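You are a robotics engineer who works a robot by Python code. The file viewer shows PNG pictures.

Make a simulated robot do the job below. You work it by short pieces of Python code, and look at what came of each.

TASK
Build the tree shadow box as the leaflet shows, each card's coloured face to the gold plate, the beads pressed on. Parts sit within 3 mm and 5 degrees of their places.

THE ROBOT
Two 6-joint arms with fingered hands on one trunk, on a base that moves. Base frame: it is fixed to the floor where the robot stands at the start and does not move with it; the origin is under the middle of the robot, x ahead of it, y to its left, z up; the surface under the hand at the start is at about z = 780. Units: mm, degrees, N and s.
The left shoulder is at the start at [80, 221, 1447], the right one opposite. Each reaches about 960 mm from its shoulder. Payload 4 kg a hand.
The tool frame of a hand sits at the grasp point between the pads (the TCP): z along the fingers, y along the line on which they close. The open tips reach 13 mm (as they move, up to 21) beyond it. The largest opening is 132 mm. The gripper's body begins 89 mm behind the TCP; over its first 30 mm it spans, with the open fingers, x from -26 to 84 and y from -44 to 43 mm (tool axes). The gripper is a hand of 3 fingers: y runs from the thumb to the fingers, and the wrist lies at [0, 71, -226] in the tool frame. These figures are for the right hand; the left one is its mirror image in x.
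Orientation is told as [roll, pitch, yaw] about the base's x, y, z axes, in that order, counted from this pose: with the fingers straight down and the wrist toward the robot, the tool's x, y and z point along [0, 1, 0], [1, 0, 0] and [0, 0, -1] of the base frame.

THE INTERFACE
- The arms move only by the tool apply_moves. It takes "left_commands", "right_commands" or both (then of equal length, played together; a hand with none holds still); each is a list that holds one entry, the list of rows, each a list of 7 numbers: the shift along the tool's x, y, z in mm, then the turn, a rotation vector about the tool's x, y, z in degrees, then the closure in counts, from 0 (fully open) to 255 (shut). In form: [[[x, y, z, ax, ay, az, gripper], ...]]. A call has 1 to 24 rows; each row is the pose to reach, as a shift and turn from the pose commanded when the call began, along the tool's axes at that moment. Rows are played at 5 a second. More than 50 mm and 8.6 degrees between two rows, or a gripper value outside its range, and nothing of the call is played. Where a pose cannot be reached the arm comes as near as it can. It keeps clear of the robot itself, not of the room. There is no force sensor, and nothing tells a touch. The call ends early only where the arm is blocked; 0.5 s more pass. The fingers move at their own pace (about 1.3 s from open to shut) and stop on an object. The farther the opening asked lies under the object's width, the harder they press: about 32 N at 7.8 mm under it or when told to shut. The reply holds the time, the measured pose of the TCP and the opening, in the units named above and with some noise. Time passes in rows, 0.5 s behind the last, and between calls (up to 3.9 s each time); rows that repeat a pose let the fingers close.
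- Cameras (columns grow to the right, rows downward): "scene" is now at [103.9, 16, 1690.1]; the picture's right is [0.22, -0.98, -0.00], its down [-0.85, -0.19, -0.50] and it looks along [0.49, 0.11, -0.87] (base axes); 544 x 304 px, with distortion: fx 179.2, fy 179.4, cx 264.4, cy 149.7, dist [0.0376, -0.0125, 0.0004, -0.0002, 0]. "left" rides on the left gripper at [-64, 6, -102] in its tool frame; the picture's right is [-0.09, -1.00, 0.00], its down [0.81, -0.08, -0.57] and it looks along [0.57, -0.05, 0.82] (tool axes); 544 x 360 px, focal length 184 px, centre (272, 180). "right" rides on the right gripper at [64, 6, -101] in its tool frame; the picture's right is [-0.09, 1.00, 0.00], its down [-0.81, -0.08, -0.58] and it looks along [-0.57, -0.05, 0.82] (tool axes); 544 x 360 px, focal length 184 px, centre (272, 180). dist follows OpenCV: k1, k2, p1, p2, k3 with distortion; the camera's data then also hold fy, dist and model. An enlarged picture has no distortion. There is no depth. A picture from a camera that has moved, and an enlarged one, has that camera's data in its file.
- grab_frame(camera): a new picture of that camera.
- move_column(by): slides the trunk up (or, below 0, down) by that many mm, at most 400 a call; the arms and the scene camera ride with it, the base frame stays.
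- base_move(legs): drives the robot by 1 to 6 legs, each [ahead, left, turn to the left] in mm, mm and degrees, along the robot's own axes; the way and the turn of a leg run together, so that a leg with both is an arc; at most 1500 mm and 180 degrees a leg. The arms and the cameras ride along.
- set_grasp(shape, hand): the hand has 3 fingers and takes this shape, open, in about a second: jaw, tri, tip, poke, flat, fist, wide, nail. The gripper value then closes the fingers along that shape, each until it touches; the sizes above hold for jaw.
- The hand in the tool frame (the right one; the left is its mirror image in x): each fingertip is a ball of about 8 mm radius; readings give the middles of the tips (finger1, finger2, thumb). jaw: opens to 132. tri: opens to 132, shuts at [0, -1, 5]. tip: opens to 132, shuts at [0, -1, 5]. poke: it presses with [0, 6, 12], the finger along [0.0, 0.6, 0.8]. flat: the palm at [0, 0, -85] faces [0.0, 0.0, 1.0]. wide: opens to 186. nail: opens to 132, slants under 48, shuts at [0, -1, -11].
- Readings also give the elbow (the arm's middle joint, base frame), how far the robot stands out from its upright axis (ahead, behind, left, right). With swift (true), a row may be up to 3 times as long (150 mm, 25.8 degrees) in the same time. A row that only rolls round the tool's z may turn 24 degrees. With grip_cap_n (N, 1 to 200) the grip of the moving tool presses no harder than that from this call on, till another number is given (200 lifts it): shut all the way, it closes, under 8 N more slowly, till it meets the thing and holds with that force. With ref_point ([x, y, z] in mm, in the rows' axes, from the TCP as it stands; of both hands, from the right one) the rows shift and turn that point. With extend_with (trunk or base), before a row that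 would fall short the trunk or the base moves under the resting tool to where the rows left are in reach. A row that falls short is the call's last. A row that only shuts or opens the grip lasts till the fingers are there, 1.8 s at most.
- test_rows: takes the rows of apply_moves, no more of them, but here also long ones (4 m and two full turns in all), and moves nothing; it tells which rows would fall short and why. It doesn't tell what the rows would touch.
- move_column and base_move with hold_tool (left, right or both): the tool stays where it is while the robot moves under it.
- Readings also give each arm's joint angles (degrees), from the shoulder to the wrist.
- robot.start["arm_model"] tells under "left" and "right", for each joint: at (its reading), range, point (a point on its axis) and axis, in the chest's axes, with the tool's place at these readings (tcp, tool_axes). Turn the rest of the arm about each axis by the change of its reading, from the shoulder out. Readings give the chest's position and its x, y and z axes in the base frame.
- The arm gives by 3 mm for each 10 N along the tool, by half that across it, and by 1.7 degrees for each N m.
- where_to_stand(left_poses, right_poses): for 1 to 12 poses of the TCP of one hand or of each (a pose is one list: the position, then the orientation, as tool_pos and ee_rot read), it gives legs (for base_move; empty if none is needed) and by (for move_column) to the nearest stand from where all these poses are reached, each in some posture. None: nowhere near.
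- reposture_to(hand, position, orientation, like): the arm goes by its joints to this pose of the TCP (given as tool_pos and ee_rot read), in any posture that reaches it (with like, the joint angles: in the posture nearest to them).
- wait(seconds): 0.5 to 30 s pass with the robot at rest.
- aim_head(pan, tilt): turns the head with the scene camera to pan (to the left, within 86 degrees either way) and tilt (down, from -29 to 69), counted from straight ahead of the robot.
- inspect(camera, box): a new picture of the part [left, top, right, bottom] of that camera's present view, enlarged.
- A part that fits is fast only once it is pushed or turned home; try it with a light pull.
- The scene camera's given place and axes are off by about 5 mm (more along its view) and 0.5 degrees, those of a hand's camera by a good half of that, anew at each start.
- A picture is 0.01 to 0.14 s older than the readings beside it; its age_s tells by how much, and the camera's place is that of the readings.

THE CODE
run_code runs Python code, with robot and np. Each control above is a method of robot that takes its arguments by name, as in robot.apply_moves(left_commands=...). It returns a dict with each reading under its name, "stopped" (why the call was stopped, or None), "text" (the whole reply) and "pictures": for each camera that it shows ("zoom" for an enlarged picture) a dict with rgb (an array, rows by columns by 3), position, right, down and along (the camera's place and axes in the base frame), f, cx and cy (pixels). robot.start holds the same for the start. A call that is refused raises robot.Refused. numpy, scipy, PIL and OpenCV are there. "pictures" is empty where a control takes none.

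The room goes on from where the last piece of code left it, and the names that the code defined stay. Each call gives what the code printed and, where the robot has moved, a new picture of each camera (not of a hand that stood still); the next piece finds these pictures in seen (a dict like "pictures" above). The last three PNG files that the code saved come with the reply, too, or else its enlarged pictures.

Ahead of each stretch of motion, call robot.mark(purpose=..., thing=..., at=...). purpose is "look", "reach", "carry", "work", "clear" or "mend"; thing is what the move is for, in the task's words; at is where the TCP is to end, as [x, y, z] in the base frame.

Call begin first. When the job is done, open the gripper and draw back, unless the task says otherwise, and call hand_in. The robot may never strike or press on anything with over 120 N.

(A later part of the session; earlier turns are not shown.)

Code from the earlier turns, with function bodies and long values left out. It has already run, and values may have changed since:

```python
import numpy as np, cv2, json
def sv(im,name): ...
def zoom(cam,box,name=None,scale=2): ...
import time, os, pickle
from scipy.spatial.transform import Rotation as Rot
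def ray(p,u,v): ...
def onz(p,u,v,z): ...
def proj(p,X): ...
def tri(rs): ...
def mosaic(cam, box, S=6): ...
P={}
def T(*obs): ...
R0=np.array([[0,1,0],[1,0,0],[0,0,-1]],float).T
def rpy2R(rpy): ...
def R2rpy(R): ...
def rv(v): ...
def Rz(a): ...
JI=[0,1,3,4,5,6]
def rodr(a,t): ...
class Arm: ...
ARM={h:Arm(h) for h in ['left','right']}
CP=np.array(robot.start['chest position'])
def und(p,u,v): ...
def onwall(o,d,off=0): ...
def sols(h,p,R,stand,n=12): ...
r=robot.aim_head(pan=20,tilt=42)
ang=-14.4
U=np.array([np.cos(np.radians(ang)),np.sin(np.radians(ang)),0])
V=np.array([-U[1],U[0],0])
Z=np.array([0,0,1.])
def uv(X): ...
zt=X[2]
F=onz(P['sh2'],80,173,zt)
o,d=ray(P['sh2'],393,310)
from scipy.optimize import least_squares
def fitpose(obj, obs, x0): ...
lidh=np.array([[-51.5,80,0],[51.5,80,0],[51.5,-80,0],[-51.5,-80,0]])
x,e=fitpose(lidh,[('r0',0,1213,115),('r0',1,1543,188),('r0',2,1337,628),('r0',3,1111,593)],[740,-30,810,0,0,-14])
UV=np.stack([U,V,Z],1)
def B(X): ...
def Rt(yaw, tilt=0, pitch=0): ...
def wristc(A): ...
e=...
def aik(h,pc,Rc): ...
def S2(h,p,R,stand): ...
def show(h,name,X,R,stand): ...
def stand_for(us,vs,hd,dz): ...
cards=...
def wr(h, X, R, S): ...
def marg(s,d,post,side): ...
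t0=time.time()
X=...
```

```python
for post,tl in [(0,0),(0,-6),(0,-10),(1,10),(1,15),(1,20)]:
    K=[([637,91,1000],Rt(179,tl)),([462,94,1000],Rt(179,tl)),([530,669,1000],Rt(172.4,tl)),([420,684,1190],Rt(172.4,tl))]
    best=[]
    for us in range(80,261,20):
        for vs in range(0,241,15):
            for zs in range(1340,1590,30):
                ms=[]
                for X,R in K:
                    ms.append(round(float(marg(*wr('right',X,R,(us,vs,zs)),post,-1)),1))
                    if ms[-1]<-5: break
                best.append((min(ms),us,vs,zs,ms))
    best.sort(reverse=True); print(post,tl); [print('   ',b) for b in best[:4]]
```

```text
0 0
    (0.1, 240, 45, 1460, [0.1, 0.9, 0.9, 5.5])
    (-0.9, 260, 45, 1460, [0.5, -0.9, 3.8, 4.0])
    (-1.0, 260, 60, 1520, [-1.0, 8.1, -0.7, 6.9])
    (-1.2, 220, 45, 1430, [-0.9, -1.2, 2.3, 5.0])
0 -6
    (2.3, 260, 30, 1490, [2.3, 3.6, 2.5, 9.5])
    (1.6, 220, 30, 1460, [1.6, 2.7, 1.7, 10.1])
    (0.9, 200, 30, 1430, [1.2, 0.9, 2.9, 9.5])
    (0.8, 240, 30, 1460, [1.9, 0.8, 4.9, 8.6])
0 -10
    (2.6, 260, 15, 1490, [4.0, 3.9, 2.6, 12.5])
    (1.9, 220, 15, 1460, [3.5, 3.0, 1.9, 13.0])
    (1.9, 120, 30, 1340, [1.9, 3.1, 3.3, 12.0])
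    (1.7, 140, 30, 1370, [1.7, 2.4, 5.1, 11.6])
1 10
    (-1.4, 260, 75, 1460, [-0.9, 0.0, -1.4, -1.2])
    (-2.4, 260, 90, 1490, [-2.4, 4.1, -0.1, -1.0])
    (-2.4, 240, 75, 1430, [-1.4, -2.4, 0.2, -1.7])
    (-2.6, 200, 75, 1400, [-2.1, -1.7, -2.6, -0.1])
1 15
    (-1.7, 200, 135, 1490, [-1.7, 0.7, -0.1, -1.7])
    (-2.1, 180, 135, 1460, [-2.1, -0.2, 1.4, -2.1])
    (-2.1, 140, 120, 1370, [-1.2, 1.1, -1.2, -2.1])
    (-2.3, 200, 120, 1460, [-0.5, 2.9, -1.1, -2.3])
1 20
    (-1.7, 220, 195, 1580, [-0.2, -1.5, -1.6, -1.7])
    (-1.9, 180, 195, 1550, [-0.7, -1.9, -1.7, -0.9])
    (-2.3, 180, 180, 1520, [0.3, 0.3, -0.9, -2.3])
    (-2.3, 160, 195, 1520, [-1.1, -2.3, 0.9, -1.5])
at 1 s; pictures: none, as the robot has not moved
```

```python
for c in ('left','right'):
    z=robot.inspect(camera=c,box=[0,0,90,60])['pictures']['zoom']; print(c,z['position'],robot.start['pictures'][c]['position'],np.round(z['along'],4).tolist(),np.round(robot.start['pictures'][c]['along'],4).tolist())
print(Rt(-90,-15)[:,2]@U, Rt(-90)[:,1]@V)
for st in [stand_for(140,130,35,0),stand_for(140,130,35,60),stand_for(170,100,35,20)]:
    print(np.round(st))
    for tl in (0,-15):
        for z in (955,1170): show('right','far%d'%tl,[660 if z<1000 else 620,-31,z],Rt(-90,tl),st)
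        for z in (965,1185): show('right','Lw%d'%tl,[485,757,z],Rt(-97.6,tl),st)
    for z in (955,1170): show('right','near',[509,-29,z],Rt(90),st)
    for pt in (25,35): show('right','turn',[520,200,1200],Rt(10,0,pt),st)
    for z in (965,1185): show('right','Rw',[465,598,z],Rt(-97.6),st)
    for pt in (60,75,90): show('left','obs',[320,820,960],Rt(-35,0,pt),st)
```

```text
left [ 684.5  157.9 1077.5] [ 685.   157.7 1077.6] [0.3457, 0.572, -0.7439] [0.3465, 0.5724, -0.7432]
right [ 673.4   35.7 1086.1] [ 673.7   35.8 1086.1] [-0.0557, -0.5732, -0.8176] [-0.0555, -0.573, -0.8177]
-0.2588190451025207 -0.9999999999999999
[-52. 265.  35.   0.]
far0      [660 -31 955] d=629 [([59, 31, 71, 40, -114, 79], 0), ([59, 31, 71, -140, 114, -101], 0)]
far0      [ 620  -31 1170] d=535 [([61, 39, 96, 59, -138, 109], -23), ([61, 39, 96, -121, 138, -71], -23)]
Lw0       [485 757 965] d=699 [([-24, 49, 40, 19, -53, 150], 21), ([-24, 49, 40, -161, 53, -30], 2)]
Lw0       [ 485  757 1185] d=651 [([-24, 57, 63, 15, -82, 160], 12), ([-24, 57, 63, -165, 82, -20], -1)]
far-15    [660 -31 955] d=681 [([57, 42, 50, 36, -117, 83], -2), ([57, 42, 50, -144, 117, -97], -2)]
far-15    [ 620  -31 1170] d=589 [([58, 45, 83, 58, -143, 115], -28), ([58, 45, 83, -122, 143, -65], -28)]
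Lw-15     [485 757 965] d=725 
Lw-15     [ 485  757 1185] d=677 [([-19, 61, 52, 29, -82, 162], 10), ([-19, 61, 52, -151, 82, -18], 12)]
near      [509 -29 955] d=464 [([48, 2, 112, -40, -100, -116], 14), ([48, 2, 112, 140, 100, 64], 14)]
near      [ 509  -29 1170] d=383 [([48, 22, 128, -51, -126, -144], -12), ([48, 22, 128, 129, 126, 36], -12)]
turn      [ 520  200 1200] d=551 [([25, 38, 93, 179, -164, 179], -49), ([25, 38, 93, -1, 164, -1], -49)]
turn      [ 520  200 1200] d=583 [([25, 40, 84, 179, -161, 179], -46), ([25, 40, 84, -1, 161, -1], -46)]
Rw        [465 598 965] d=569 [([-17, 21, 88, 20, -75, 150], 22), ([-17, 21, 88, -160, 75, -30], 4)]
Rw        [ 465  598 1185] d=509 [([-17, 37, 102, 20, -103, 160], 11), ([-17, 37, 102, -160, 103, -20], 3)]
obs       [320 820 960] d=785 
obs       [320 820 960] d=823 
obs       [320 820 960] d=856 
[-52. 265.  35.  60.]
far0      [660 -31 955] d=656 [([59, 31, 61, 38, -107, 72], 8), ([59, 31, 61, -142, 107, -108], 8)]
far0      [ 620  -31 1170] d=544 [([61, 33, 94, 53, -134, 100], -19), ([61, 33, 94, -127, 134, -80], -19)]
Lw0       [485 757 965] d=723 
Lw0       [ 485  757 1185] d=657 [([-24, 52, 61, 15, -76, 158], 14), ([-24, 52, 61, -165, 76, -22], -1)]
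far-15    [660 -31 955] d=707 [([57, 45, 34, 33, -106, 76], 8), ([57, 45, 34, -147, 106, -104], 8)]
far-15    [ 620  -31 1170] d=598 [([58, 40, 80, 50, -139, 106], -24), ([58, 40, 80, -130, 139, -74], -24)]
Lw-15     [485 757 965] d=749 
Lw-15     [ 485  757 1185] d=684 [([-19, 58, 49, 29, -76, 158], 13), ([-19, 58, 49, -151, 76, -22], 13)]
near      [509 -29 955] d=501 [([48, 0, 104, -39, -92, -109], 22), ([48, 0, 104, 141, 92, 71], 22)]
near      [ 509  -29 1170] d=395 [([48, 15, 126, -46, -120, -135], -5), ([48, 15, 126, 134, 120, 45], -5)]
turn      [ 520  200 1200] d=562 [([25, 34, 90, 178, -171, 179], -57), ([25, 34, 90, -2, 171, -1], -57)]
turn      [ 520  200 1200] d=596 [([25, 36, 80, 179, -169, 179], -54), ([25, 36, 80, -1, 169, -1], -54)]
Rw        [465 598 965] d=599 [([-17, 20, 80, 21, -66, 146], 25), ([-17, 20, 80, -159, 66, -34], 5)]
Rw        [ 465  598 1185] d=517 [([-17, 31, 101, 19, -96, 158], 14), ([-17, 31, 101, -161, 96, -22], 3)]
obs       [320 820 960] d=820 
obs       [320 820 960] d=861 
obs       [320 820 960] d=897 
[-22. 235.  35.  20.]
far0      [660 -31 955] d=602 [([57, 24, 79, 40, -114, 81], 0), ([57, 24, 79, -140, 114, -99], 0)]
far0      [ 620  -31 1170] d=498 [([59, 32, 105, 60, -138, 112], -23), ([59, 32, 105, -120, 138, -68], -23)]
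Lw0       [485 757 965] d=717 [([-27, 56, 23, 19, -43, 150], 21), ([-27, 56, 23, -161, 43, -30], 2)]
Lw0       [ 485  757 1185] d=664 [([-27, 57, 58, 13, -77, 162], 10), ([-27, 57, 58, -167, 77, -18], -3)]
far-15    [660 -31 955] d=654 [([55, 34, 62, 37, -118, 87], -4), ([55, 34, 62, -143, 118, -93], -4)]
far-15    [ 620  -31 1170] d=552 [([57, 38, 92, 60, -143, 120], -29), ([57, 38, 92, -120, 143, -60], -29)]
Lw-15     [485 757 965] d=741 
Lw-15     [ 485  757 1185] d=687 [([-23, 62, 47, 27, -77, 163], 9), ([-23, 62, 47, -153, 77, -17], 11)]
near      [509 -29 955] d=448 [([45, -4, 115, -40, -100, -111], 14), ([45, -4, 115, 140, 100, 69], 14)]
near      [ 509  -29 1170] d=351 [([45, 16, 134, -53, -127, -142], -13), ([45, 16, 134, 127, 127, 38], -13)]
turn      [ 520  200 1200] d=531 [([21, 34, 97, 167, -163, 169], -49), ([21, 34, 97, -13, 163, -11], -49)]
turn      [ 520  200 1200] d=564 [([21, 35, 89, 169, -160, 170], -46), ([21, 35, 89, -11, 160, -10], -46)]
Rw        [465 598 965] d=584 [([-21, 22, 84, 18, -70, 153], 18), ([-21, 22, 84, -162, 70, -27], 1)]
Rw        [ 465  598 1185] d=517 [([-21, 36, 100, 17, -99, 162], 9), ([-21, 36, 100, -163, 99, -18], 0)]
obs       [320 820 960] d=781 
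obs       [320 820 960] d=821 
obs       [320 820 960] d=856
at 1 s; pictures: 093_zoom.png, 094_zoom.png
```

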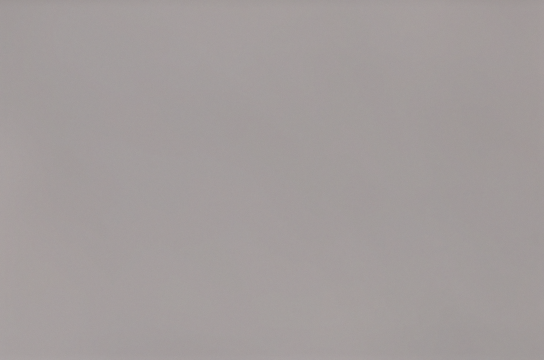

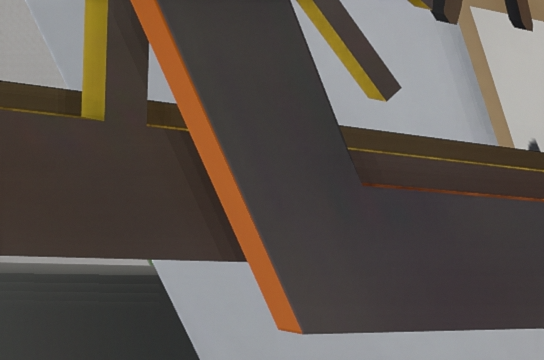

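```python
for st in [stand_for(130,90,35,40),stand_for(130,30,35,20)]:
    print(np.round(st))
    for tl in (20,30):
        for z in (955,1170): show('right','far%d'%tl,[660,-31,z],Rt(-90,tl),st)
        for z in (965,1185): show('right','Lw%d'%tl,[485,757,z],Rt(-97.6,tl),st)
    for tl in (0,-12):
        for z in (955,1170): show('right','near%d'%tl,[509,-29,z],Rt(90,tl),st)
        for z in (965,1185): show('right','Rw',[465,598,z],Rt(-97.6,tl),st)
    for pt in (-25,-35): show('right','turn',[680,250,1200],Rt(15,0,pt),st)
    for pt in (-60,-75,-90): show('left','obs',[320,820,960],Rt(-35,0,pt),st)
```

```text
[-62. 225.  35.  40.]
far20     [660 -31 955] d=587 [([58, 17, 83, 44, -98, 67], 16), ([58, 17, 83, -136, 98, -113], 16)]
far20     [ 660  -31 1170] d=503 [([58, 29, 104, 53, -120, 93], -5), ([58, 29, 104, -127, 120, -87], -5)]
Lw20      [485 757 965] d=733 
Lw20      [ 485  757 1185] d=670 [([-31, 56, 55, -4, -67, 156], 15), ([-31, 56, 55, 176, 67, -24], -12)]
far30     [660 -31 955] d=569 [([60, 12, 88, 48, -92, 59], 23), ([60, 12, 88, -132, 92, -121], 23)]
far30     [ 660  -31 1170] d=475 [([60, 23, 110, 54, -113, 86], 1), ([60, 23, 110, -126, 113, -94], 1)]
Lw30      [485 757 965] d=732 
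Lw30      [ 485  757 1185] d=663 [([-34, 53, 58, -14, -65, 156], 15), ([-34, 53, 58, 166, 65, -24], -2)]
near0     [509 -29 955] d=490 [([42, 1, 107, -40, -99, -107], 16), ([42, 1, 107, 140, 99, 73], 16)]
near0     [ 509  -29 1170] d=393 [([42, 17, 126, -51, -125, -135], -10), ([42, 17, 126, 129, 125, 45], -10)]
Rw        [465 598 965] d=621 [([-18, 26, 73, 20, -65, 148], 23), ([-18, 26, 73, -160, 65, -32], 4)]
Rw        [ 465  598 1185] d=551 [([-18, 38, 92, 18, -94, 158], 13), ([-18, 38, 92, -162, 94, -22], 2)]
near-12   [509 -29 955] d=458 [([43, -6, 113, -38, -89, -99], 26), ([43, -6, 113, 142, 89, 81], 22)]
near-12   [ 509  -29 1170] d=349 [([43, 11, 134, -45, -119, -126], -4), ([43, 11, 134, 135, 119, 54], -4)]
Rw        [465 598 965] d=645 [([-14, 31, 65, 31, -68, 147], 25), ([-14, 31, 65, -149, 68, -33], 15)]
Rw        [ 465  598 1185] d=576 [([-14, 41, 86, 29, -95, 162], 9), ([-14, 41, 86, -151, 95, -18], 13)]
turn      [ 680  250 1200] d=544 [([19, 40, 94, 0, -149, 2], -34), ([19, 40, 94, -180, 149, -178], -34)]
turn      [ 680  250 1200] d=505 [([19, 34, 103, 0, -142, 1], -28), ([19, 34, 103, -180, 142, -179], -28)]
obs       [320 820 960] d=659 [([21, 29, 60, 20, -89, -91], 25), ([21, 29, 60, -160, 89, 89], 3)]
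obs       [320 820 960] d=687 [([25, 32, 47, 35, -84, -100], 31), ([25, 32, 47, -145, 84, 80], 19)]
obs       [320 820 960] d=723 
[-62. 165.  35.  20.]
far20     [660 -31 955] d=559 [([51, 14, 90, 44, -97, 75], 18), ([51, 14, 90, -136, 97, -105], 18)]
far20     [ 660  -31 1170] d=479 [([51, 28, 109, 52, -119, 100], -4), ([51, 28, 109, -128, 119, -80], -4)]
Lw20      [485 757 965] d=776 
Lw20      [ 485  757 1185] d=723 
far30     [660 -31 955] d=540 [([52, 9, 95, 47, -90, 67], 25), ([52, 9, 95, -133, 90, -113], 25)]
far30     [ 660  -31 1170] d=449 [([52, 23, 115, 52, -112, 93], 2), ([52, 23, 115, -128, 112, -87], 2)]
Lw30      [485 757 965] d=775 
Lw30      [ 485  757 1185] d=716 [([-36, 71, 24, -19, -50, 163], 8), ([-36, 71, 24, 161, 50, -17], 2)]
near0     [509 -29 955] d=475 [([33, 1, 110, -42, -107, -103], 8), ([33, 1, 110, 138, 107, 77], 8)]
near0     [ 509  -29 1170] d=386 [([33, 20, 128, -58, -131, -134], -16), ([33, 20, 128, 122, 131, 46], -16)]
Rw        [465 598 965] d=656 [([-22, 36, 61, 19, -61, 151], 21), ([-22, 36, 61, -161, 61, -29], 2)]
Rw        [ 465  598 1185] d=597 [([-22, 46, 80, 16, -89, 160], 12), ([-22, 46, 80, -164, 89, -20], 0)]
near-12   [509 -29 955] d=442 [([33, -6, 117, -41, -98, -94], 17), ([33, -6, 117, 139, 98, 86], 17)]
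near-12   [ 509  -29 1170] d=341 [([33, 14, 136, -53, -125, -125], -11), ([33, 14, 136, 127, 125, 55], -11)]
Rw        [465 598 965] d=678 [([-18, 41, 52, 31, -63, 148], 23), ([-18, 41, 52, -149, 63, -32], 14)]
Rw        [ 465  598 1185] d=620 [([-18, 49, 74, 27, -90, 163], 8), ([-18, 49, 74, -153, 90, -17], 11)]
turn      [ 680  250 1200] d=562 [([13, 44, 90, 3, -149, 10], -34), ([13, 44, 90, -177, 149, -170], -34)]
turn      [ 680  250 1200] d=523 [([12, 38, 99, 1, -143, 9], -28), ([12, 38, 99, -179, 143, -171], -28)]
obs       [320 820 960] d=692 [([24, 40, 44, 20, -86, -96], 28), ([24, 40, 44, -160, 86, 84], 3)]
obs       [320 820 960] d=720 
obs       [320 820 960] d=754
at 1 s; pictures: none, as the robot has not moved
```

```python
P['so']=mosaic('scene',[380,165,544,300],4); sv(P['so']['rgb'],'a.png')
print(uv(onz(P['r0'],1252,1014,800)),uv(onz(P['r0'],1205,1012,800)),uv(onz(P['r0'],1050,1222,800)),uv(onz(P['r0'],1112,1198,800)))
P['r1']=mosaic('right',[50,170,320,305],6); sv(P['r1']['rgb'],'b.png')
```

```text
[ 818.52 -213.95  800.  ] [ 787.39 -216.68  800.  ] [ 727.94 -554.98  800.  ] [ 775.12 -497.47  800.  ]
at 1 s; pictures: a.png, b.png
```

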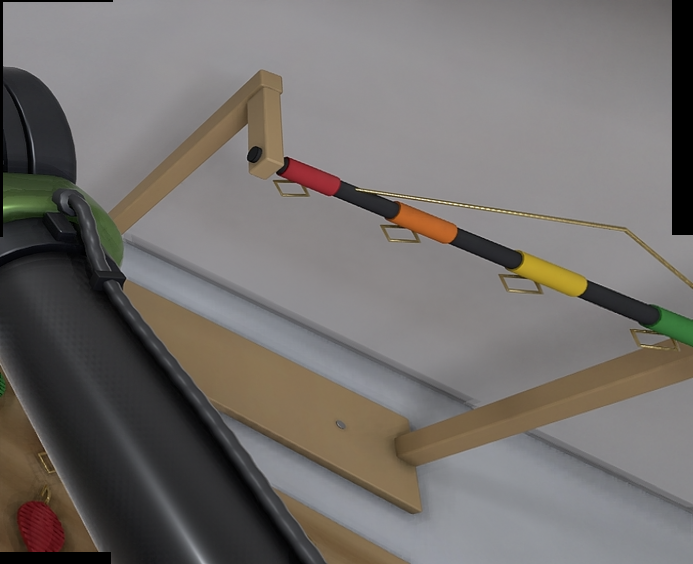

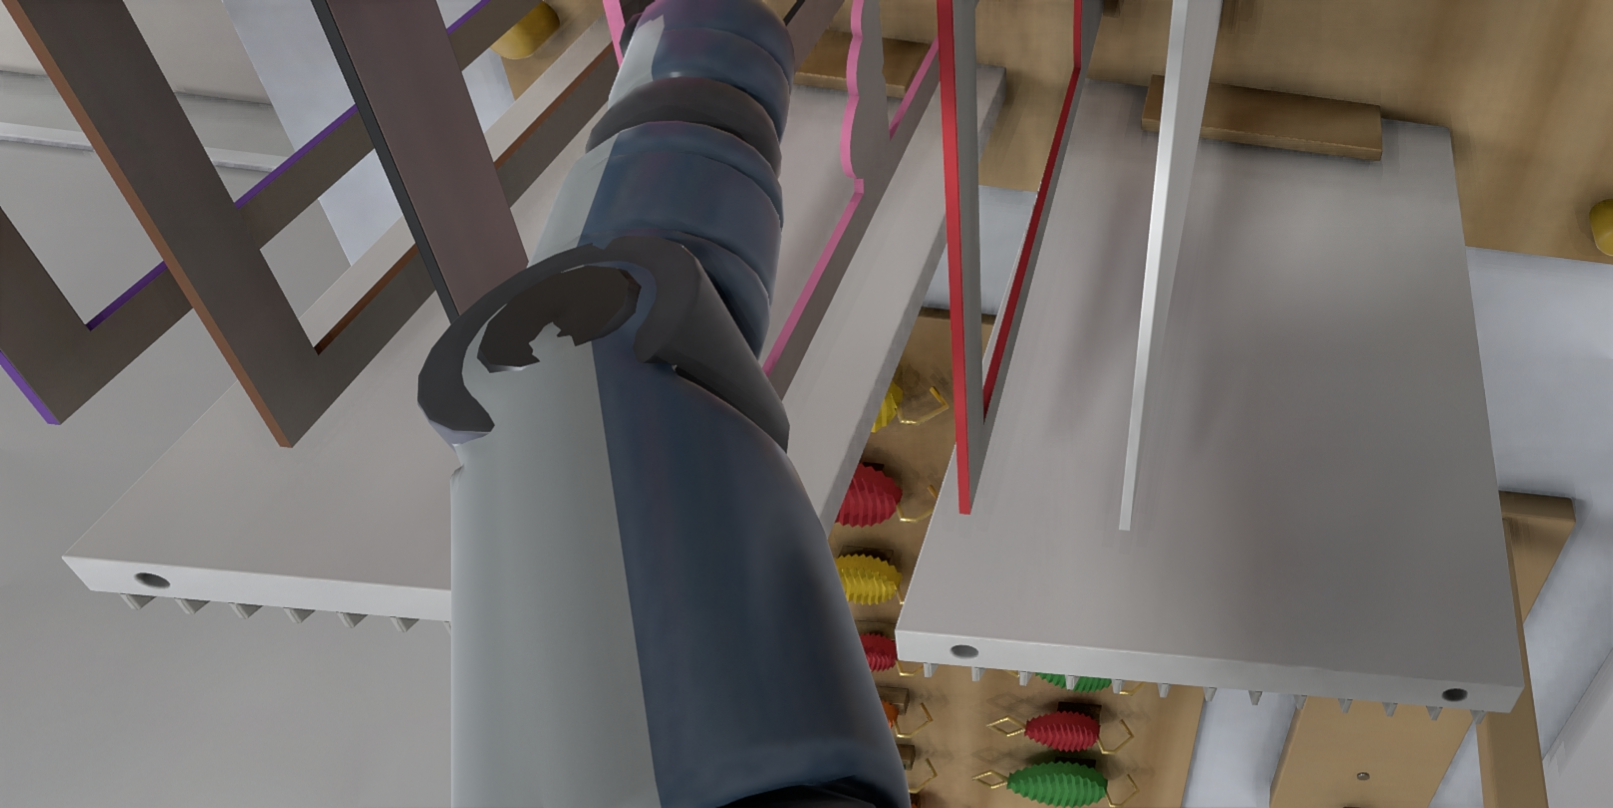

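```python
def onu(p,u_,v_,uu):
    o,d=ray(p,u_,v_); return o+d*(uu-U@o)/(U@d)
def onv(p,u_,v_,vv):
    o,d=ray(p,u_,v_); return o+d*(vv-V@o)/(V@d)
print('plate',uv(onz(P['so'],420,510,795)),uv(onz(P['so'],412,420,795)),uv(onz(P['so'],405,448,795)),uv(onz(P['so'],340,425,795)))
for uu in (770,790,810):
    X=onu(P['so'],270,75,uu); print('post top',uv(X),uv(onu(P['so'],120,225,uu)),uv(onz(P['so'],262,160,X[2])))
for z in (972,976):
    pts_={k:uv(onz(P['r1'],*v,z)) for k,v in dict(i1=(897,630),i2=(1523,687),o1=(899,657),o2=(1514,712),h1=(964,651),h2=(1454,694),n_i=(63,556),n_o=(92,589),n_h=(152,580)).items()}
    print(z,pts_); vv=pts_['i2'][1]
    print('bottom',uv(onv(P['r1'],1449,128,vv)),uv(onv(P['r1'],1087,80,vv)))
    print('ribs',[uv(onz(P['r1'],*v,z))[:2] for v in [(927,676),(976,680),(1023,685),(1071,689),(1117,693),(1163,697),(1209,701),(1255,705),(1301,708),(1346,712),(1391,716),(1435,720),(1479,724)]])
```

```text
plate [ 741.61 -579.96  795.  ] [ 840.76 -585.97  795.  ] [ 802.63 -575.72  795.  ] [ 790.75 -521.14  795.  ]
post top [ 770.   -232.91 1215.78] [ 770.   -240.39  962.33] [ 667.03 -224.42 1215.78]
post top [ 790.   -241.7  1200.75] [ 790.   -249.41  939.66] [ 683.92 -232.96 1200.75]
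post top [ 810.   -250.5  1185.72] [ 810.   -258.43  916.99] [ 700.82 -241.5  1185.72]
972 {'i1': array([592.71, -28.08, 972.  ]), 'i2': array([721.83, -30.69, 972.  ]), 'o1': array([592.41, -38.91, 972.  ]), 'o2': array([722.75, -41.75, 972.  ]), 'h1': array([605.66, -34.32, 972.  ]), 'h2': array([708.13, -35.98, 972.  ]), 'n_i': array([441.1 , -25.72, 972.  ]), 'n_o': array([440.96, -37.23, 972.  ]), 'n_h': array([453.8 , -31.95, 972.  ])}
bottom [723.01 -30.69 783.25] [596.49 -30.69 781.91]
ribs [array([597.69, -46.01]), array([607.77, -46.09]), array([617.52, -46.68]), array([627.57, -46.81]), array([637.28, -47.  ]), array([647.07, -47.19]), array([656.95, -47.39]), array([666.9 , -47.58]), array([676.88, -47.34]), array([686.78, -47.57]), array([696.77, -47.8 ]), array([706.62, -48.08]), array([716.56, -48.35])]
976 {'i1': array([594.49, -20.01, 976.  ]), 'i2': array([719.08, -22.53, 976.  ]), 'o1': array([594.2 , -30.46, 976.  ]), 'o2': array([719.97, -33.2 , 976.  ]), 'h1': array([606.98, -26.03, 976.  ]), 'h2': array([705.86, -27.64, 976.  ]), 'n_i': array([448.19, -17.73, 976.  ]), 'n_o': array([448.06, -28.84, 976.  ]), 'n_h': array([460.45, -23.75, 976.  ])}
bottom [720.21 -22.53 793.87] [598.13 -22.53 792.57]
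ribs [array([599.29, -37.31]), array([609.02, -37.39]), array([618.43, -37.96]), array([628.12, -38.08]), array([637.49, -38.27]), array([646.94, -38.45]), array([656.47, -38.64]), array([666.08, -38.83]), array([675.7 , -38.59]), array([685.26, -38.82]), array([694.89, -39.04]), array([704.4 , -39.31]), array([713.99, -39.57])]
at 1 s; pictures: none, as the robot has not moved
```

```python
LAST={'r':r}
def rd(): return LAST['r']
def meas(h,r=None):
    r=r or rd(); return np.array(r[h+'_tool_pos'],float),rpy2R(r[h+'_ee_rot'])
def joints(h): return np.array(rd()[h+'_joint angles'])[JI]
def chest():
    C=np.array(rd()['chest axes']).T; u_,_,vt=np.linalg.svd(C); return np.array(rd()['chest position']),u_@vt
MOFF={'left':np.array([3.2,1.2,-4.]),'right':np.array([4.6,0.8,-3.])}
def fkw(h,q,dz=0):
    c,C=chest(); p,R=ARM[h].fk(q); return c+C@(p+MOFF[h])+[0,0,dz],C@R
def ikw(h,p,R,dz=0):
    c,C=chest(); return aik(h,C.T@(p-c-[0,0,dz])-MOFF[h],C.T@R)
cmd={h:meas(h) for h in ('left','right')}; grip={'left':0,'right':0}
def rvec(R): return np.degrees(Rot.from_matrix(R).as_rotvec())
def G(mm): return float(np.clip(255*(1-mm/132),0,255))
def dense(p0,R0_,g0,wps):
    # wps: dicts p,R,g,v (mm a row on the leg to it),r (blend radius)
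    W=[dict(p=p0,R=R0_,g=g0,r=0)]
    for w in wps:
        w=dict(w); w.setdefault('R',W[-1]['R']); w.setdefault('p',W[-1]['p']); w.setdefault('g',W[-1]['g']); w.setdefault('v',46); w.setdefault('r',30); W.append(w)
    L=[max(np.linalg.norm(b['p']-a['p']),5.8*np.linalg.norm(rvec(a['R'].T@b['R'])),1e-3) for a,b in zip(W,W[1:])]
    def at(i,t):
        a,b=W[i],W[i+1]; return a['p']+(b['p']-a['p'])*t, a['R']@rv(rvec(a['R'].T@b['R'])*t), a['g']+(b['g']-a['g'])*t
    out=[];n=len(L)
    rr=[0]+[min(W[i]['r'],L[i-1]*(0.5 if i>1 else 0.9),L[i]*(0.5 if i<n-1 else 0.9)) for i in range(1,n)]+[0]
    for i in range(n):
        for t in np.linspace(rr[i]/L[i],1-rr[i+1]/L[i],max(3,int(L[i]/2))): out.append((*at(i,t),W[i+1]['v']))
        if i<n-1 and rr[i+1]>0:
            a=at(i,1-rr[i+1]/L[i]);c=at(i+1,rr[i+1]/L[i+1]);b=W[i+1]
            ra,rc=rvec(b['R'].T@a[1]),rvec(b['R'].T@c[1])
            for t in np.linspace(0,1,max(5,int(rr[i+1])))[1:-1]:
                out.append(((1-t)**2*a[0]+2*t*(1-t)*b['p']+t*t*c[0], b['R']@rv((1-t)**2*ra+t*t*rc),(1-t)**2*a[2]+2*t*(1-t)*b['g']+t*t*c[2],W[i+1]['v']*(1-t)+W[i+2]['v']*t))
    return out
def timed(D,acc=14,n=None):
    ds=np.array([max(np.linalg.norm(b[0]-a[0]),5.8*np.linalg.norm(rvec(a[1].T@b[1])),1e-6) for a,b in zip(D,D[1:])])
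    v=np.array([d[3] for d in D],float); v[0]=v[-1]=0.3
    for i in range(1,len(v)): v[i]=min(v[i],np.sqrt(v[i-1]**2+2*acc*ds[i-1]))
    for i in range(len(v)-2,-1,-1): v[i]=min(v[i],np.sqrt(v[i+1]**2+2*acc*ds[i]))
    t=np.r_[0,np.cumsum(2*ds/(v[1:]+v[:-1]))]
    n=n or max(1,int(np.ceil(t[-1]))); out=[]
    for tk in np.arange(1,n+1)*t[-1]/n:
        i=min(np.searchsorted(t,tk,'right')-1,len(D)-2); f=min(1,(tk-t[i])/(t[i+1]-t[i])); a,b=D[i],D[i+1]
        out.append((a[0]+(b[0]-a[0])*f,a[1]@rv(rvec(a[1].T@b[1])*f),a[2]+(b[2]-a[2])*f))
    return out
def plan(h,wps,acc=14,n=None): return timed(dense(*cmd[h],grip[h],wps),acc,n)
def torows(c,poses):
    p0,R0_=c; return [[*map(float,np.round(R0_.T@(p-p0),3)),*map(float,np.round(rvec(R0_.T@R),3)),float(np.clip(round(g,1),0,255))] for p,R,g in poses]
def check(h,poses,dz=0,post=0,every=1):
    for i,(p,R,g) in enumerate(poses):
        if i%every and i<len(poses)-1: continue
        s,d=ikw(h,p,R,dz); w=uv(p+R@np.array([0,71,-226.])); o=66*(1-g/255)+9
        low=min((p+R@np.array(t))[2]-8 for t in ([12,o,5],[-12,o,5],[0,-o,4]))
        print(i,np.round(uv(p)).astype(int),'tilt %.0f'%np.degrees(np.arccos(-R[2,2])),'wrist',np.round(w).astype(int),'low %.0f'%low,'d %.0f'%d,None if s is None else (np.round(s[post]).astype(int).tolist(),round(float(ARM[h].margin(s[post]).min()),1)))
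def report(hs=('left','right')):
    for h in hs:
        p,R=meas(h); print(h,'uv',uv(p),'err',UV.T@(p-cmd[h][0]),'rot err',UV.T@rvec(R@cmd[h][1].T),'open',rd()[h+'_opening'],'q',joints(h))
    print('t',rd()['time'],'chest z',rd()['chest position'][2],'stopped',rd()['stopped'])
def run(left=None,right=None,quiet=False,**kw):
    ps={h:list(x) for h,x in (('left',left),('right',right)) if x is not None}; n=max(len(x) for x in ps.values())
    for x in ps.values(): x+= [x[-1]]*(n-len(x))
    k=int(np.ceil(n/24)); cuts=np.round(np.linspace(0,n,k+1)).astype(int)
    for a,b in zip(cuts,cuts[1:]):
        r=robot.apply_moves(**{h+'_commands':[torows(cmd[h],x[a:b])] for h,x in ps.items()},**kw); LAST['r']=r
        for h,x in ps.items(): cmd[h]=(x[b-1][0].copy(),x[b-1][1].copy()); grip[h]=x[b-1][2]
        if r['stopped']: print('STOPPED',r['stopped'],r['text']); break
    if not quiet: report(tuple(ps))
    return r
def test(h,poses,c=None):
    k=int(np.ceil(len(poses)/24)); ps=poses[::-1][::k][::-1]
    print(robot.test_rows(**{h+'_commands':[torows(c or cmd[h],ps)]})['text'])
def column(by,hold=None):
    z0=rd()['chest position'][2]; r=robot.move_column(by=by,**({'hold_tool':hold} if hold else {})); LAST['r']=r
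    for h in cmd:
        if hold not in (h,'both'): cmd[h]=(cmd[h][0]+[0,0,by],cmd[h][1])
    report(); return r
def jpath(h,qs,g0,g1,dz=0,v=46):
    qs=np.array(qs,float); n=len(qs)-1; out=[]
    from math import comb
    for t in np.linspace(0,1,200):
        q=sum(comb(n,i)*t**i*(1-t)**(n-i)*qs[i] for i in range(n+1)); out.append([*fkw(h,q,dz),g0+(g1-g0)*t,v])
    return out
def fixends(D,a,b):
    e0=a[0]-D[0][0];r0=rvec(a[1]@D[0][1].T);e1=b[0]-D[-1][0];r1=rvec(b[1]@D[-1][1].T)
    return [(d[0]+e0*(1-t)+e1*t,rv(r0*(1-t)+r1*t)@d[1],d[2],d[3]) for d,t in zip(D,np.linspace(0,1,len(D)))]
# observer orientation: fingers along +u, camera on top
Robs=UV@Rz(-7.6)@np.array([[0,0,-1],[0,1,0],[1,0,0]],float).T
Pobs=np.array([345,690,985.])
stA=stand_for(130,200,25,50); stB=stand_for(130,30,25,-90); print(stA,stB)
show('left','obsA',Pobs,Robs,stA); show('left','obsB',Pobs,Robs,stB)
for z in (965,1185): show('right','Lw',[485,757,z],Rt(-97.6,15),stA)
# the same posture at the start stand, raised
rel=Rz(14.4-25); Ptr=rel@(Pobs-[stA[0],stA[1],0])+[0,0,150]; Rtr=UV@rel@UV.T@Robs; print(Ptr)
Rg=Rt(-91,15); Pg=B([657,-38,952]); Ppre=Pg+[0,0,70]
for nm,h,p,R in [('pre','right',Ppre,Rg),('g','right',Pg,Rg),('up','right',B([620,-38,1180]),Rg),('trav','left',B(Ptr),Rtr)]: print(nm,ikw(h,p,R,50))
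```

```text
(np.float64(-35.90325880762657), np.float64(366.4845599958437), 25, 50) (np.float64(-35.90325880762657), np.float64(196.4845599958437), 25, -90)
obsA      [345 690 985] d=578 [([20, -13, 86, 89, -93, -18], 22), ([20, -13, 86, -91, 93, 162], 9)]
obsB      [345 690 985] d=551 [([37, 3, 92, 92, -110, 6], 5), ([37, 3, 92, -88, 110, -174], -2)]
Lw        [485 757 965] d=653 [([-35, 31, 62, 5, -52, 150], 21), ([-35, 31, 62, -175, 52, -30], -12)]
Lw        [ 485  757 1185] d=580 [([-35, 40, 85, 4, -83, 153], 19), ([-35, 40, 85, -176, 83, -27], -13)]
[ 433.91  247.93 1135.  ]
pre ([array([  3.96,  15.77,  96.72,  36.22, -89.17, 103.15]), array([   3.96,   15.77,   96.72, -143.78,   89.17,  -76.85])], np.float64(533.7818282370833))
g ([array([  3.95,  13.78,  87.61,  36.83, -80.24,  96.53]), array([   3.95,   13.78,   87.61, -143.17,   80.24,  -83.47])], np.float64(570.5149902058117))
up ([array([   3.09,   22.82,  116.38,   38.6 , -110.11,  120.08]), array([   3.09,   22.82,  116.38, -141.4 ,  110.11,  -59.92])], np.float64(443.41373359980184))
trav ([array([ 20.19, -18.08, 115.99,  90.39, -92.76,   7.94]), array([  20.19,  -18.08,  115.99,  -89.61,   92.76, -172.06])], np.float64(445.29027019642064))
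at 1 s; pictures: none, as the robot has not moved
```

```python
robot.mark(purpose='reach',thing='the first side wall',at=Pg.round().tolist())
column(50)
qR=ikw('right',Ppre,Rg)[0][0]; qL=ikw('left',B(Ptr),Rtr)[0][0]
qr0,ql0=joints('right'),joints('left')
DR=fixends(jpath('right',[qr0,(qr0+qR)/2+[0,0,0,0,0,0],qR],0,G(40)),cmd['right'],(Ppre,Rg))
DL=fixends(jpath('left',[ql0,(ql0+qL)/2,qL],0,0),cmd['left'],(B(Ptr),Rtr))
pr=timed(DR); pl=timed(DL); n=max(len(pr),len(pl)); pr=timed(DR,n=n); pl=timed(DL,n=n)
check('right',pr); check('left',pl); test('right',pr); test('left',pl)
```

```text
left uv [ 650.62  396.56 1037.  ] err [0.7 0.9 0.7] rot err [0. 0. 0.] open 131.9 q [   0.    37.3   67.5    0.  -115.9    0. ]
right uv [ 654.9   138.62 1034.3 ] err [ 0.15 -0.58 -1.4 ] rot err [-0.03  0.1  -0.  ] open 131.9 q [ -16.3   66.    10.7   11.5 -115.1   17.6]
t 2.6 chest z 1497.4 stopped None
0 [ 658  138 1034] tilt 1 wrist [ 725  155 1260] low 1021 d 721 None
1 [ 666  134 1029] tilt 2 wrist [ 727  148 1257] low 1014 d 721 None
2 [ 678  127 1021] tilt 5 wrist [ 731  136 1252] low 1004 d 720 ([-15, 61, 19, 14, -113, 25], 1.7)
3 [ 692  117 1013] tilt 7 wrist [ 734  120 1246] low 992 d 717 ([-13, 58, 24, 15, -111, 31], 3.6)
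4 [ 704  105 1005] tilt 10 wrist [ 734  102 1240] low 982 d 712 ([-12, 55, 30, 17, -110, 37], 5.4)
5 [ 714   92 1000] tilt 12 wrist [ 733   84 1236] low 974 d 706 ([-10, 51, 36, 19, -108, 42], 7.2)
6 [720  78 995] tilt 14 wrist [ 730   65 1232] low 969 d 697 ([-9, 48, 42, 20, -106, 48], 8.9)
7 [724  64 992] tilt 16 wrist [ 724   46 1228] low 966 d 687 ([-8, 45, 48, 22, -104, 54], 10.7)
8 [725  49 990] tilt 17 wrist [ 717   27 1226] low 964 d 675 ([-6, 41, 53, 24, -103, 60], 12.5)
9 [723  35 990] tilt 17 wrist [ 707    8 1225] low 965 d 661 ([-5, 38, 59, 25, -101, 66], 14.3)
10 [719  21 991] tilt 18 wrist [ 695  -12 1224] low 967 d 645 ([-4, 34, 65, 27, -99, 71], 16.1)
11 [712   8 993] tilt 18 wrist [ 681  -31 1225] low 972 d 628 ([-2, 31, 71, 29, -97, 77], 17.8)
12 [703  -5 997] tilt 17 wrist [ 665  -50 1227] low 978 d 609 ([-1, 27, 77, 30, -95, 83], 19.7)
13 [ 691  -17 1003] tilt 16 wrist [ 647  -68 1229] low 986 d 587 ([1, 24, 83, 32, -94, 89], 21.5)
14 [ 678  -27 1010] tilt 16 wrist [ 627  -85 1233] low 995 d 565 ([2, 20, 89, 34, -92, 95], 23.3)
15 [ 667  -33 1016] tilt 15 wrist [ 611  -98 1237] low 1001 d 547 ([3, 18, 93, 35, -90, 100], 24.6)
16 [ 660  -37 1020] tilt 15 wrist [ 601 -105 1239] low 1005 d 536 ([4, 16, 96, 36, -90, 102], 25.4)
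17 [ 657  -38 1022] tilt 15 wrist [ 597 -108 1240] low 1006 d 532 ([4, 16, 97, 36, -89, 103], 25.7)
0 [ 648  394 1034] tilt 29 wrist [ 602  386 1266] low 986 d 637 ([0, 37, 68, 1, -116, 0], -0.8)
1 [ 644  389 1026] tilt 30 wrist [ 593  390 1257] low 978 d 633 ([1, 35, 69, 4, -115, 0], -0.1)
2 [ 636  380 1015] tilt 31 wrist [ 577  396 1244] low 966 d 626 ([2, 32, 72, 8, -114, 1], 1.0)
3 [ 624  367 1003] tilt 34 wrist [ 555  403 1227] low 954 d 615 ([3, 29, 75, 14, -112, 1], 2.5)
4 [610 352 995] tilt 38 wrist [ 529  410 1210] low 945 d 603 ([5, 25, 79, 21, -111, 2], 4.2)
5 [596 337 990] tilt 42 wrist [ 503  415 1194] low 942 d 591 ([6, 21, 82, 27, -109, 2], 5.9)
6 [582 323 990] tilt 47 wrist [ 476  418 1180] low 943 d 578 ([8, 17, 86, 34, -107, 3], 7.6)
7 [567 310 994] tilt 51 wrist [ 449  420 1168] low 949 d 565 ([9, 13, 89, 40, -106, 3], 9.3)
8 [ 552  297 1002] tilt 56 wrist [ 422  420 1158] low 960 d 551 ([10, 9, 93, 47, -104, 4], 10.9)
9 [ 536  286 1013] tilt 61 wrist [ 395  419 1149] low 974 d 537 ([12, 5, 96, 53, -102, 5], 12.5)
10 [ 521  276 1027] tilt 66 wrist [ 369  416 1143] low 992 d 522 ([13, 1, 99, 59, -101, 5], 14.1)
11 [ 504  267 1044] tilt 71 wrist [ 342  413 1138] low 1014 d 508 ([15, -3, 103, 65, -99, 6], 15.7)
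12 [ 488  260 1064] tilt 76 wrist [ 317  408 1135] low 1038 d 492 ([16, -7, 106, 72, -98, 6], 17.3)
13 [ 471  254 1085] tilt 81 wrist [ 291  402 1133] low 1065 d 477 ([17, -11, 109, 78, -96, 7], 18.9)
14 [ 455  251 1106] tilt 85 wrist [ 269  395 1133] low 1091 d 463 ([19, -14, 112, 83, -95, 7], 20.3)
15 [ 443  249 1122] tilt 88 wrist [ 254  390 1134] low 1105 d 453 ([20, -16, 115, 87, -94, 8], 21.4)
16 [ 436  248 1132] tilt 89 wrist [ 245  387 1135] low 1112 d 446 ([20, -18, 116, 90, -93, 8], 22.0)
17 [ 434  248 1135] tilt 90 wrist [ 241  386 1135] low 1115 d 444 ([20, -18, 116, 90, -93, 8], 22.2)
every row is in reach
right fingertips at the last pose, as now bent (base frame): [[614.0, -277.0, 1021.0], [592.0, -270.0, 1015.0], [643.0, -130.0, 1019.0]]
every row is in reach
left fingertips at the last pose, as now bent (base frame): [[525.0, 190.0, 1148.0], [525.0, 190.0, 1124.0], [445.0, 65.0, 1136.0]]
at 3 s; pictures: scene, right, left
```

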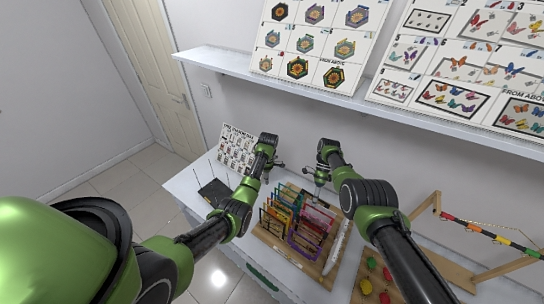

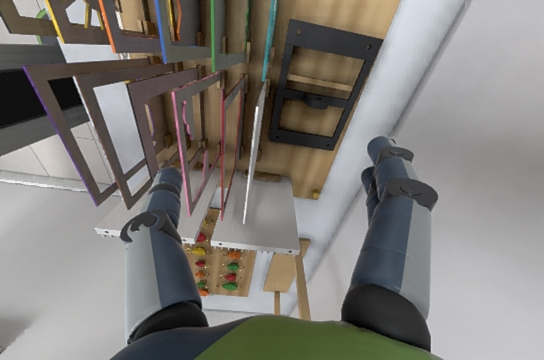

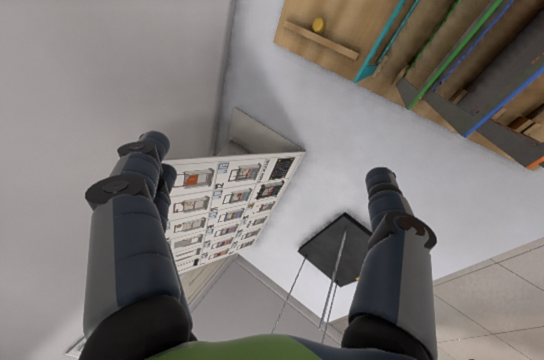

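```python
P['r2']=mosaic('right',[15,10,390,265],5); P['l2']=mosaic('left',[160,0,544,345],5)
def bump(h,p1,R1,g1,dp,dr,v=46):
    p0,R0_=cmd[h]; w=rvec(R0_.T@R1); out=[]
    for t in np.linspace(0,1,200):
        b=4*t*(1-t); out.append((p0+(p1-p0)*t+B(dp)*b, rv(B(dr)*b)@R0_@rv(w*t), grip[h]+(g1-grip[h])*t, v))
    return out
pr=timed(bump('right',Ppre,Rg,G(40),[35,0,0],[0,-16,0])); pl=timed(bump('left',B(Ptr),Rtr,0,[10,0,10],[0,-14,0]))
n=max(len(pr),len(pl))
pr=timed(bump('right',Ppre,Rg,G(40),[35,0,0],[0,-16,0]),n=n); pl=timed(bump('left',B(Ptr),Rtr,0,[10,0,10],[0,-14,0]),n=n)
check('right',pr); check('left',pl); test('right',pr); test('left',pl)
sv(P['r2']['rgb'],'a.png'); sv(P['l2']['rgb'],'b.png')
```

```text
0 [ 656  138 1036] tilt 1 wrist [ 723  154 1262] low 1023 d 718 ([-16, 60, 23, 12, -120, 20], -5.5)
1 [ 660  133 1035] tilt 3 wrist [ 719  145 1264] low 1020 d 710 ([-16, 56, 32, 14, -123, 23], -7.9)
2 [ 665  125 1035] tilt 6 wrist [ 713  128 1267] low 1015 d 697 ([-15, 51, 42, 16, -124, 28], -8.7)
3 [ 672  114 1034] tilt 10 wrist [ 705  107 1268] low 1010 d 680 ([-13, 46, 51, 18, -123, 34], -7.8)
4 [ 678  102 1033] tilt 13 wrist [ 695   84 1268] low 1006 d 662 ([-12, 42, 59, 20, -121, 39], -5.7)
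5 [ 683   90 1032] tilt 17 wrist [ 686   62 1267] low 1004 d 645 ([-10, 38, 65, 23, -118, 45], -2.9)
6 [ 687   78 1031] tilt 19 wrist [ 675   40 1264] low 1002 d 629 ([-9, 35, 71, 25, -115, 50], 0.4)
7 [ 690   66 1030] tilt 22 wrist [ 665   18 1261] low 1002 d 614 ([-7, 32, 75, 27, -111, 55], 3.9)
8 [ 691   53 1029] tilt 23 wrist [ 655   -3 1256] low 1003 d 600 ([-6, 29, 80, 29, -107, 59], 7.6)
9 [ 691   40 1028] tilt 25 wrist [ 645  -23 1252] low 1004 d 588 ([-4, 26, 83, 31, -104, 64], 11.2)
10 [ 689   27 1027] tilt 25 wrist [ 636  -41 1247] low 1006 d 576 ([-2, 24, 86, 33, -100, 70], 14.6)
11 [ 686   15 1026] tilt 24 wrist [ 627  -58 1244] low 1007 d 566 ([-1, 22, 89, 35, -97, 75], 17.7)
12 [ 681    2 1025] tilt 23 wrist [ 618  -73 1241] low 1009 d 556 ([0, 20, 91, 36, -95, 81], 20.5)
13 [ 675  -10 1024] tilt 22 wrist [ 611  -85 1239] low 1010 d 548 ([2, 18, 93, 37, -92, 87], 22.7)
14 [ 668  -22 1023] tilt 19 wrist [ 604  -96 1239] low 1008 d 541 ([3, 17, 95, 37, -91, 94], 24.4)
15 [ 662  -31 1023] tilt 17 wrist [ 600 -103 1239] low 1007 d 536 ([3, 16, 96, 37, -90, 99], 25.3)
16 [ 658  -36 1022] tilt 16 wrist [ 598 -107 1240] low 1006 d 533 ([4, 16, 97, 36, -89, 102], 25.6)
17 [ 657  -38 1022] tilt 15 wrist [ 597 -108 1240] low 1006 d 532 ([4, 16, 97, 36, -89, 103], 25.7)
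0 [ 649  395 1037] tilt 29 wrist [ 601  386 1269] low 989 d 635 ([0, 37, 69, 1, -116, 0], -1.1)
1 [ 645  391 1040] tilt 31 wrist [ 589  389 1270] low 990 d 624 ([1, 35, 72, 3, -116, 1], -1.1)
2 [ 638  386 1045] tilt 34 wrist [ 568  395 1271] low 993 d 607 ([2, 32, 78, 7, -116, 1], -0.8)
3 [ 629  378 1052] tilt 38 wrist [ 540  402 1271] low 997 d 585 ([3, 28, 84, 13, -115, 3], 0.2)
4 [ 618  370 1059] tilt 44 wrist [ 511  410 1267] low 1002 d 563 ([5, 24, 90, 20, -113, 4], 1.8)
5 [ 606  361 1067] tilt 49 wrist [ 482  417 1261] low 1009 d 543 ([7, 20, 94, 26, -111, 4], 3.9)
6 [ 593  351 1074] tilt 54 wrist [ 455  424 1252] low 1016 d 527 ([9, 16, 98, 33, -109, 4], 6.1)
7 [ 580  341 1082] tilt 59 wrist [ 429  430 1242] low 1025 d 513 ([11, 13, 102, 40, -107, 4], 8.4)
8 [ 566  331 1089] tilt 64 wrist [ 404  434 1229] low 1035 d 502 ([13, 9, 104, 46, -104, 4], 10.5)
9 [ 550  321 1096] tilt 69 wrist [ 381  436 1215] low 1046 d 493 ([15, 6, 106, 53, -103, 3], 12.5)
10 [ 534  309 1104] tilt 74 wrist [ 358  436 1201] low 1058 d 486 ([17, 2, 108, 60, -101, 3], 14.1)
11 [ 516  298 1111] tilt 78 wrist [ 336  433 1186] low 1070 d 479 ([18, -1, 109, 67, -100, 3], 15.4)
12 [ 497  286 1117] tilt 82 wrist [ 315  427 1171] low 1084 d 473 ([19, -5, 110, 73, -98, 3], 16.7)
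13 [ 478  274 1123] tilt 86 wrist [ 292  418 1157] low 1098 d 466 ([20, -9, 112, 79, -97, 4], 18.0)
14 [ 459  263 1129] tilt 88 wrist [ 271  406 1146] low 1110 d 458 ([20, -13, 113, 84, -96, 6], 19.5)
15 [ 445  255 1132] tilt 89 wrist [ 255  395 1139] low 1117 d 451 ([20, -16, 115, 88, -94, 7], 20.9)
16 [ 437  250 1134] tilt 90 wrist [ 245  388 1136] low 1116 d 446 ([20, -18, 116, 90, -93, 8], 21.8)
17 [ 434  248 1135] tilt 90 wrist [ 241  386 1135] low 1115 d 444 ([20, -18, 116, 90, -93, 8], 22.2)
right hand would fall short: row 2, 3, 4, 5, 6, 7, 8, 9, 10, 11, 12, 13, 14, 15, 16, 17, 18 (row 2: joint 3 at its end (1 is at the shoulder); short by 4.0 mm and 3.0 degrees; another posture of the arm reaches the last pose; with extend_with the robot looks for a place from which the rows are in reach)
right fingertips at the last pose, as now bent (base frame): [[614.0, -277.0, 1021.0], [592.0, -270.0, 1015.0], [643.0, -130.0, 1019.0]]
every row is in reach
left fingertips at the last pose, as now bent (base frame): [[525.0, 190.0, 1148.0], [525.0, 190.0, 1124.0], [445.0, 65.0, 1136.0]]
at 3 s; pictures: scene, a.png, b.png
```

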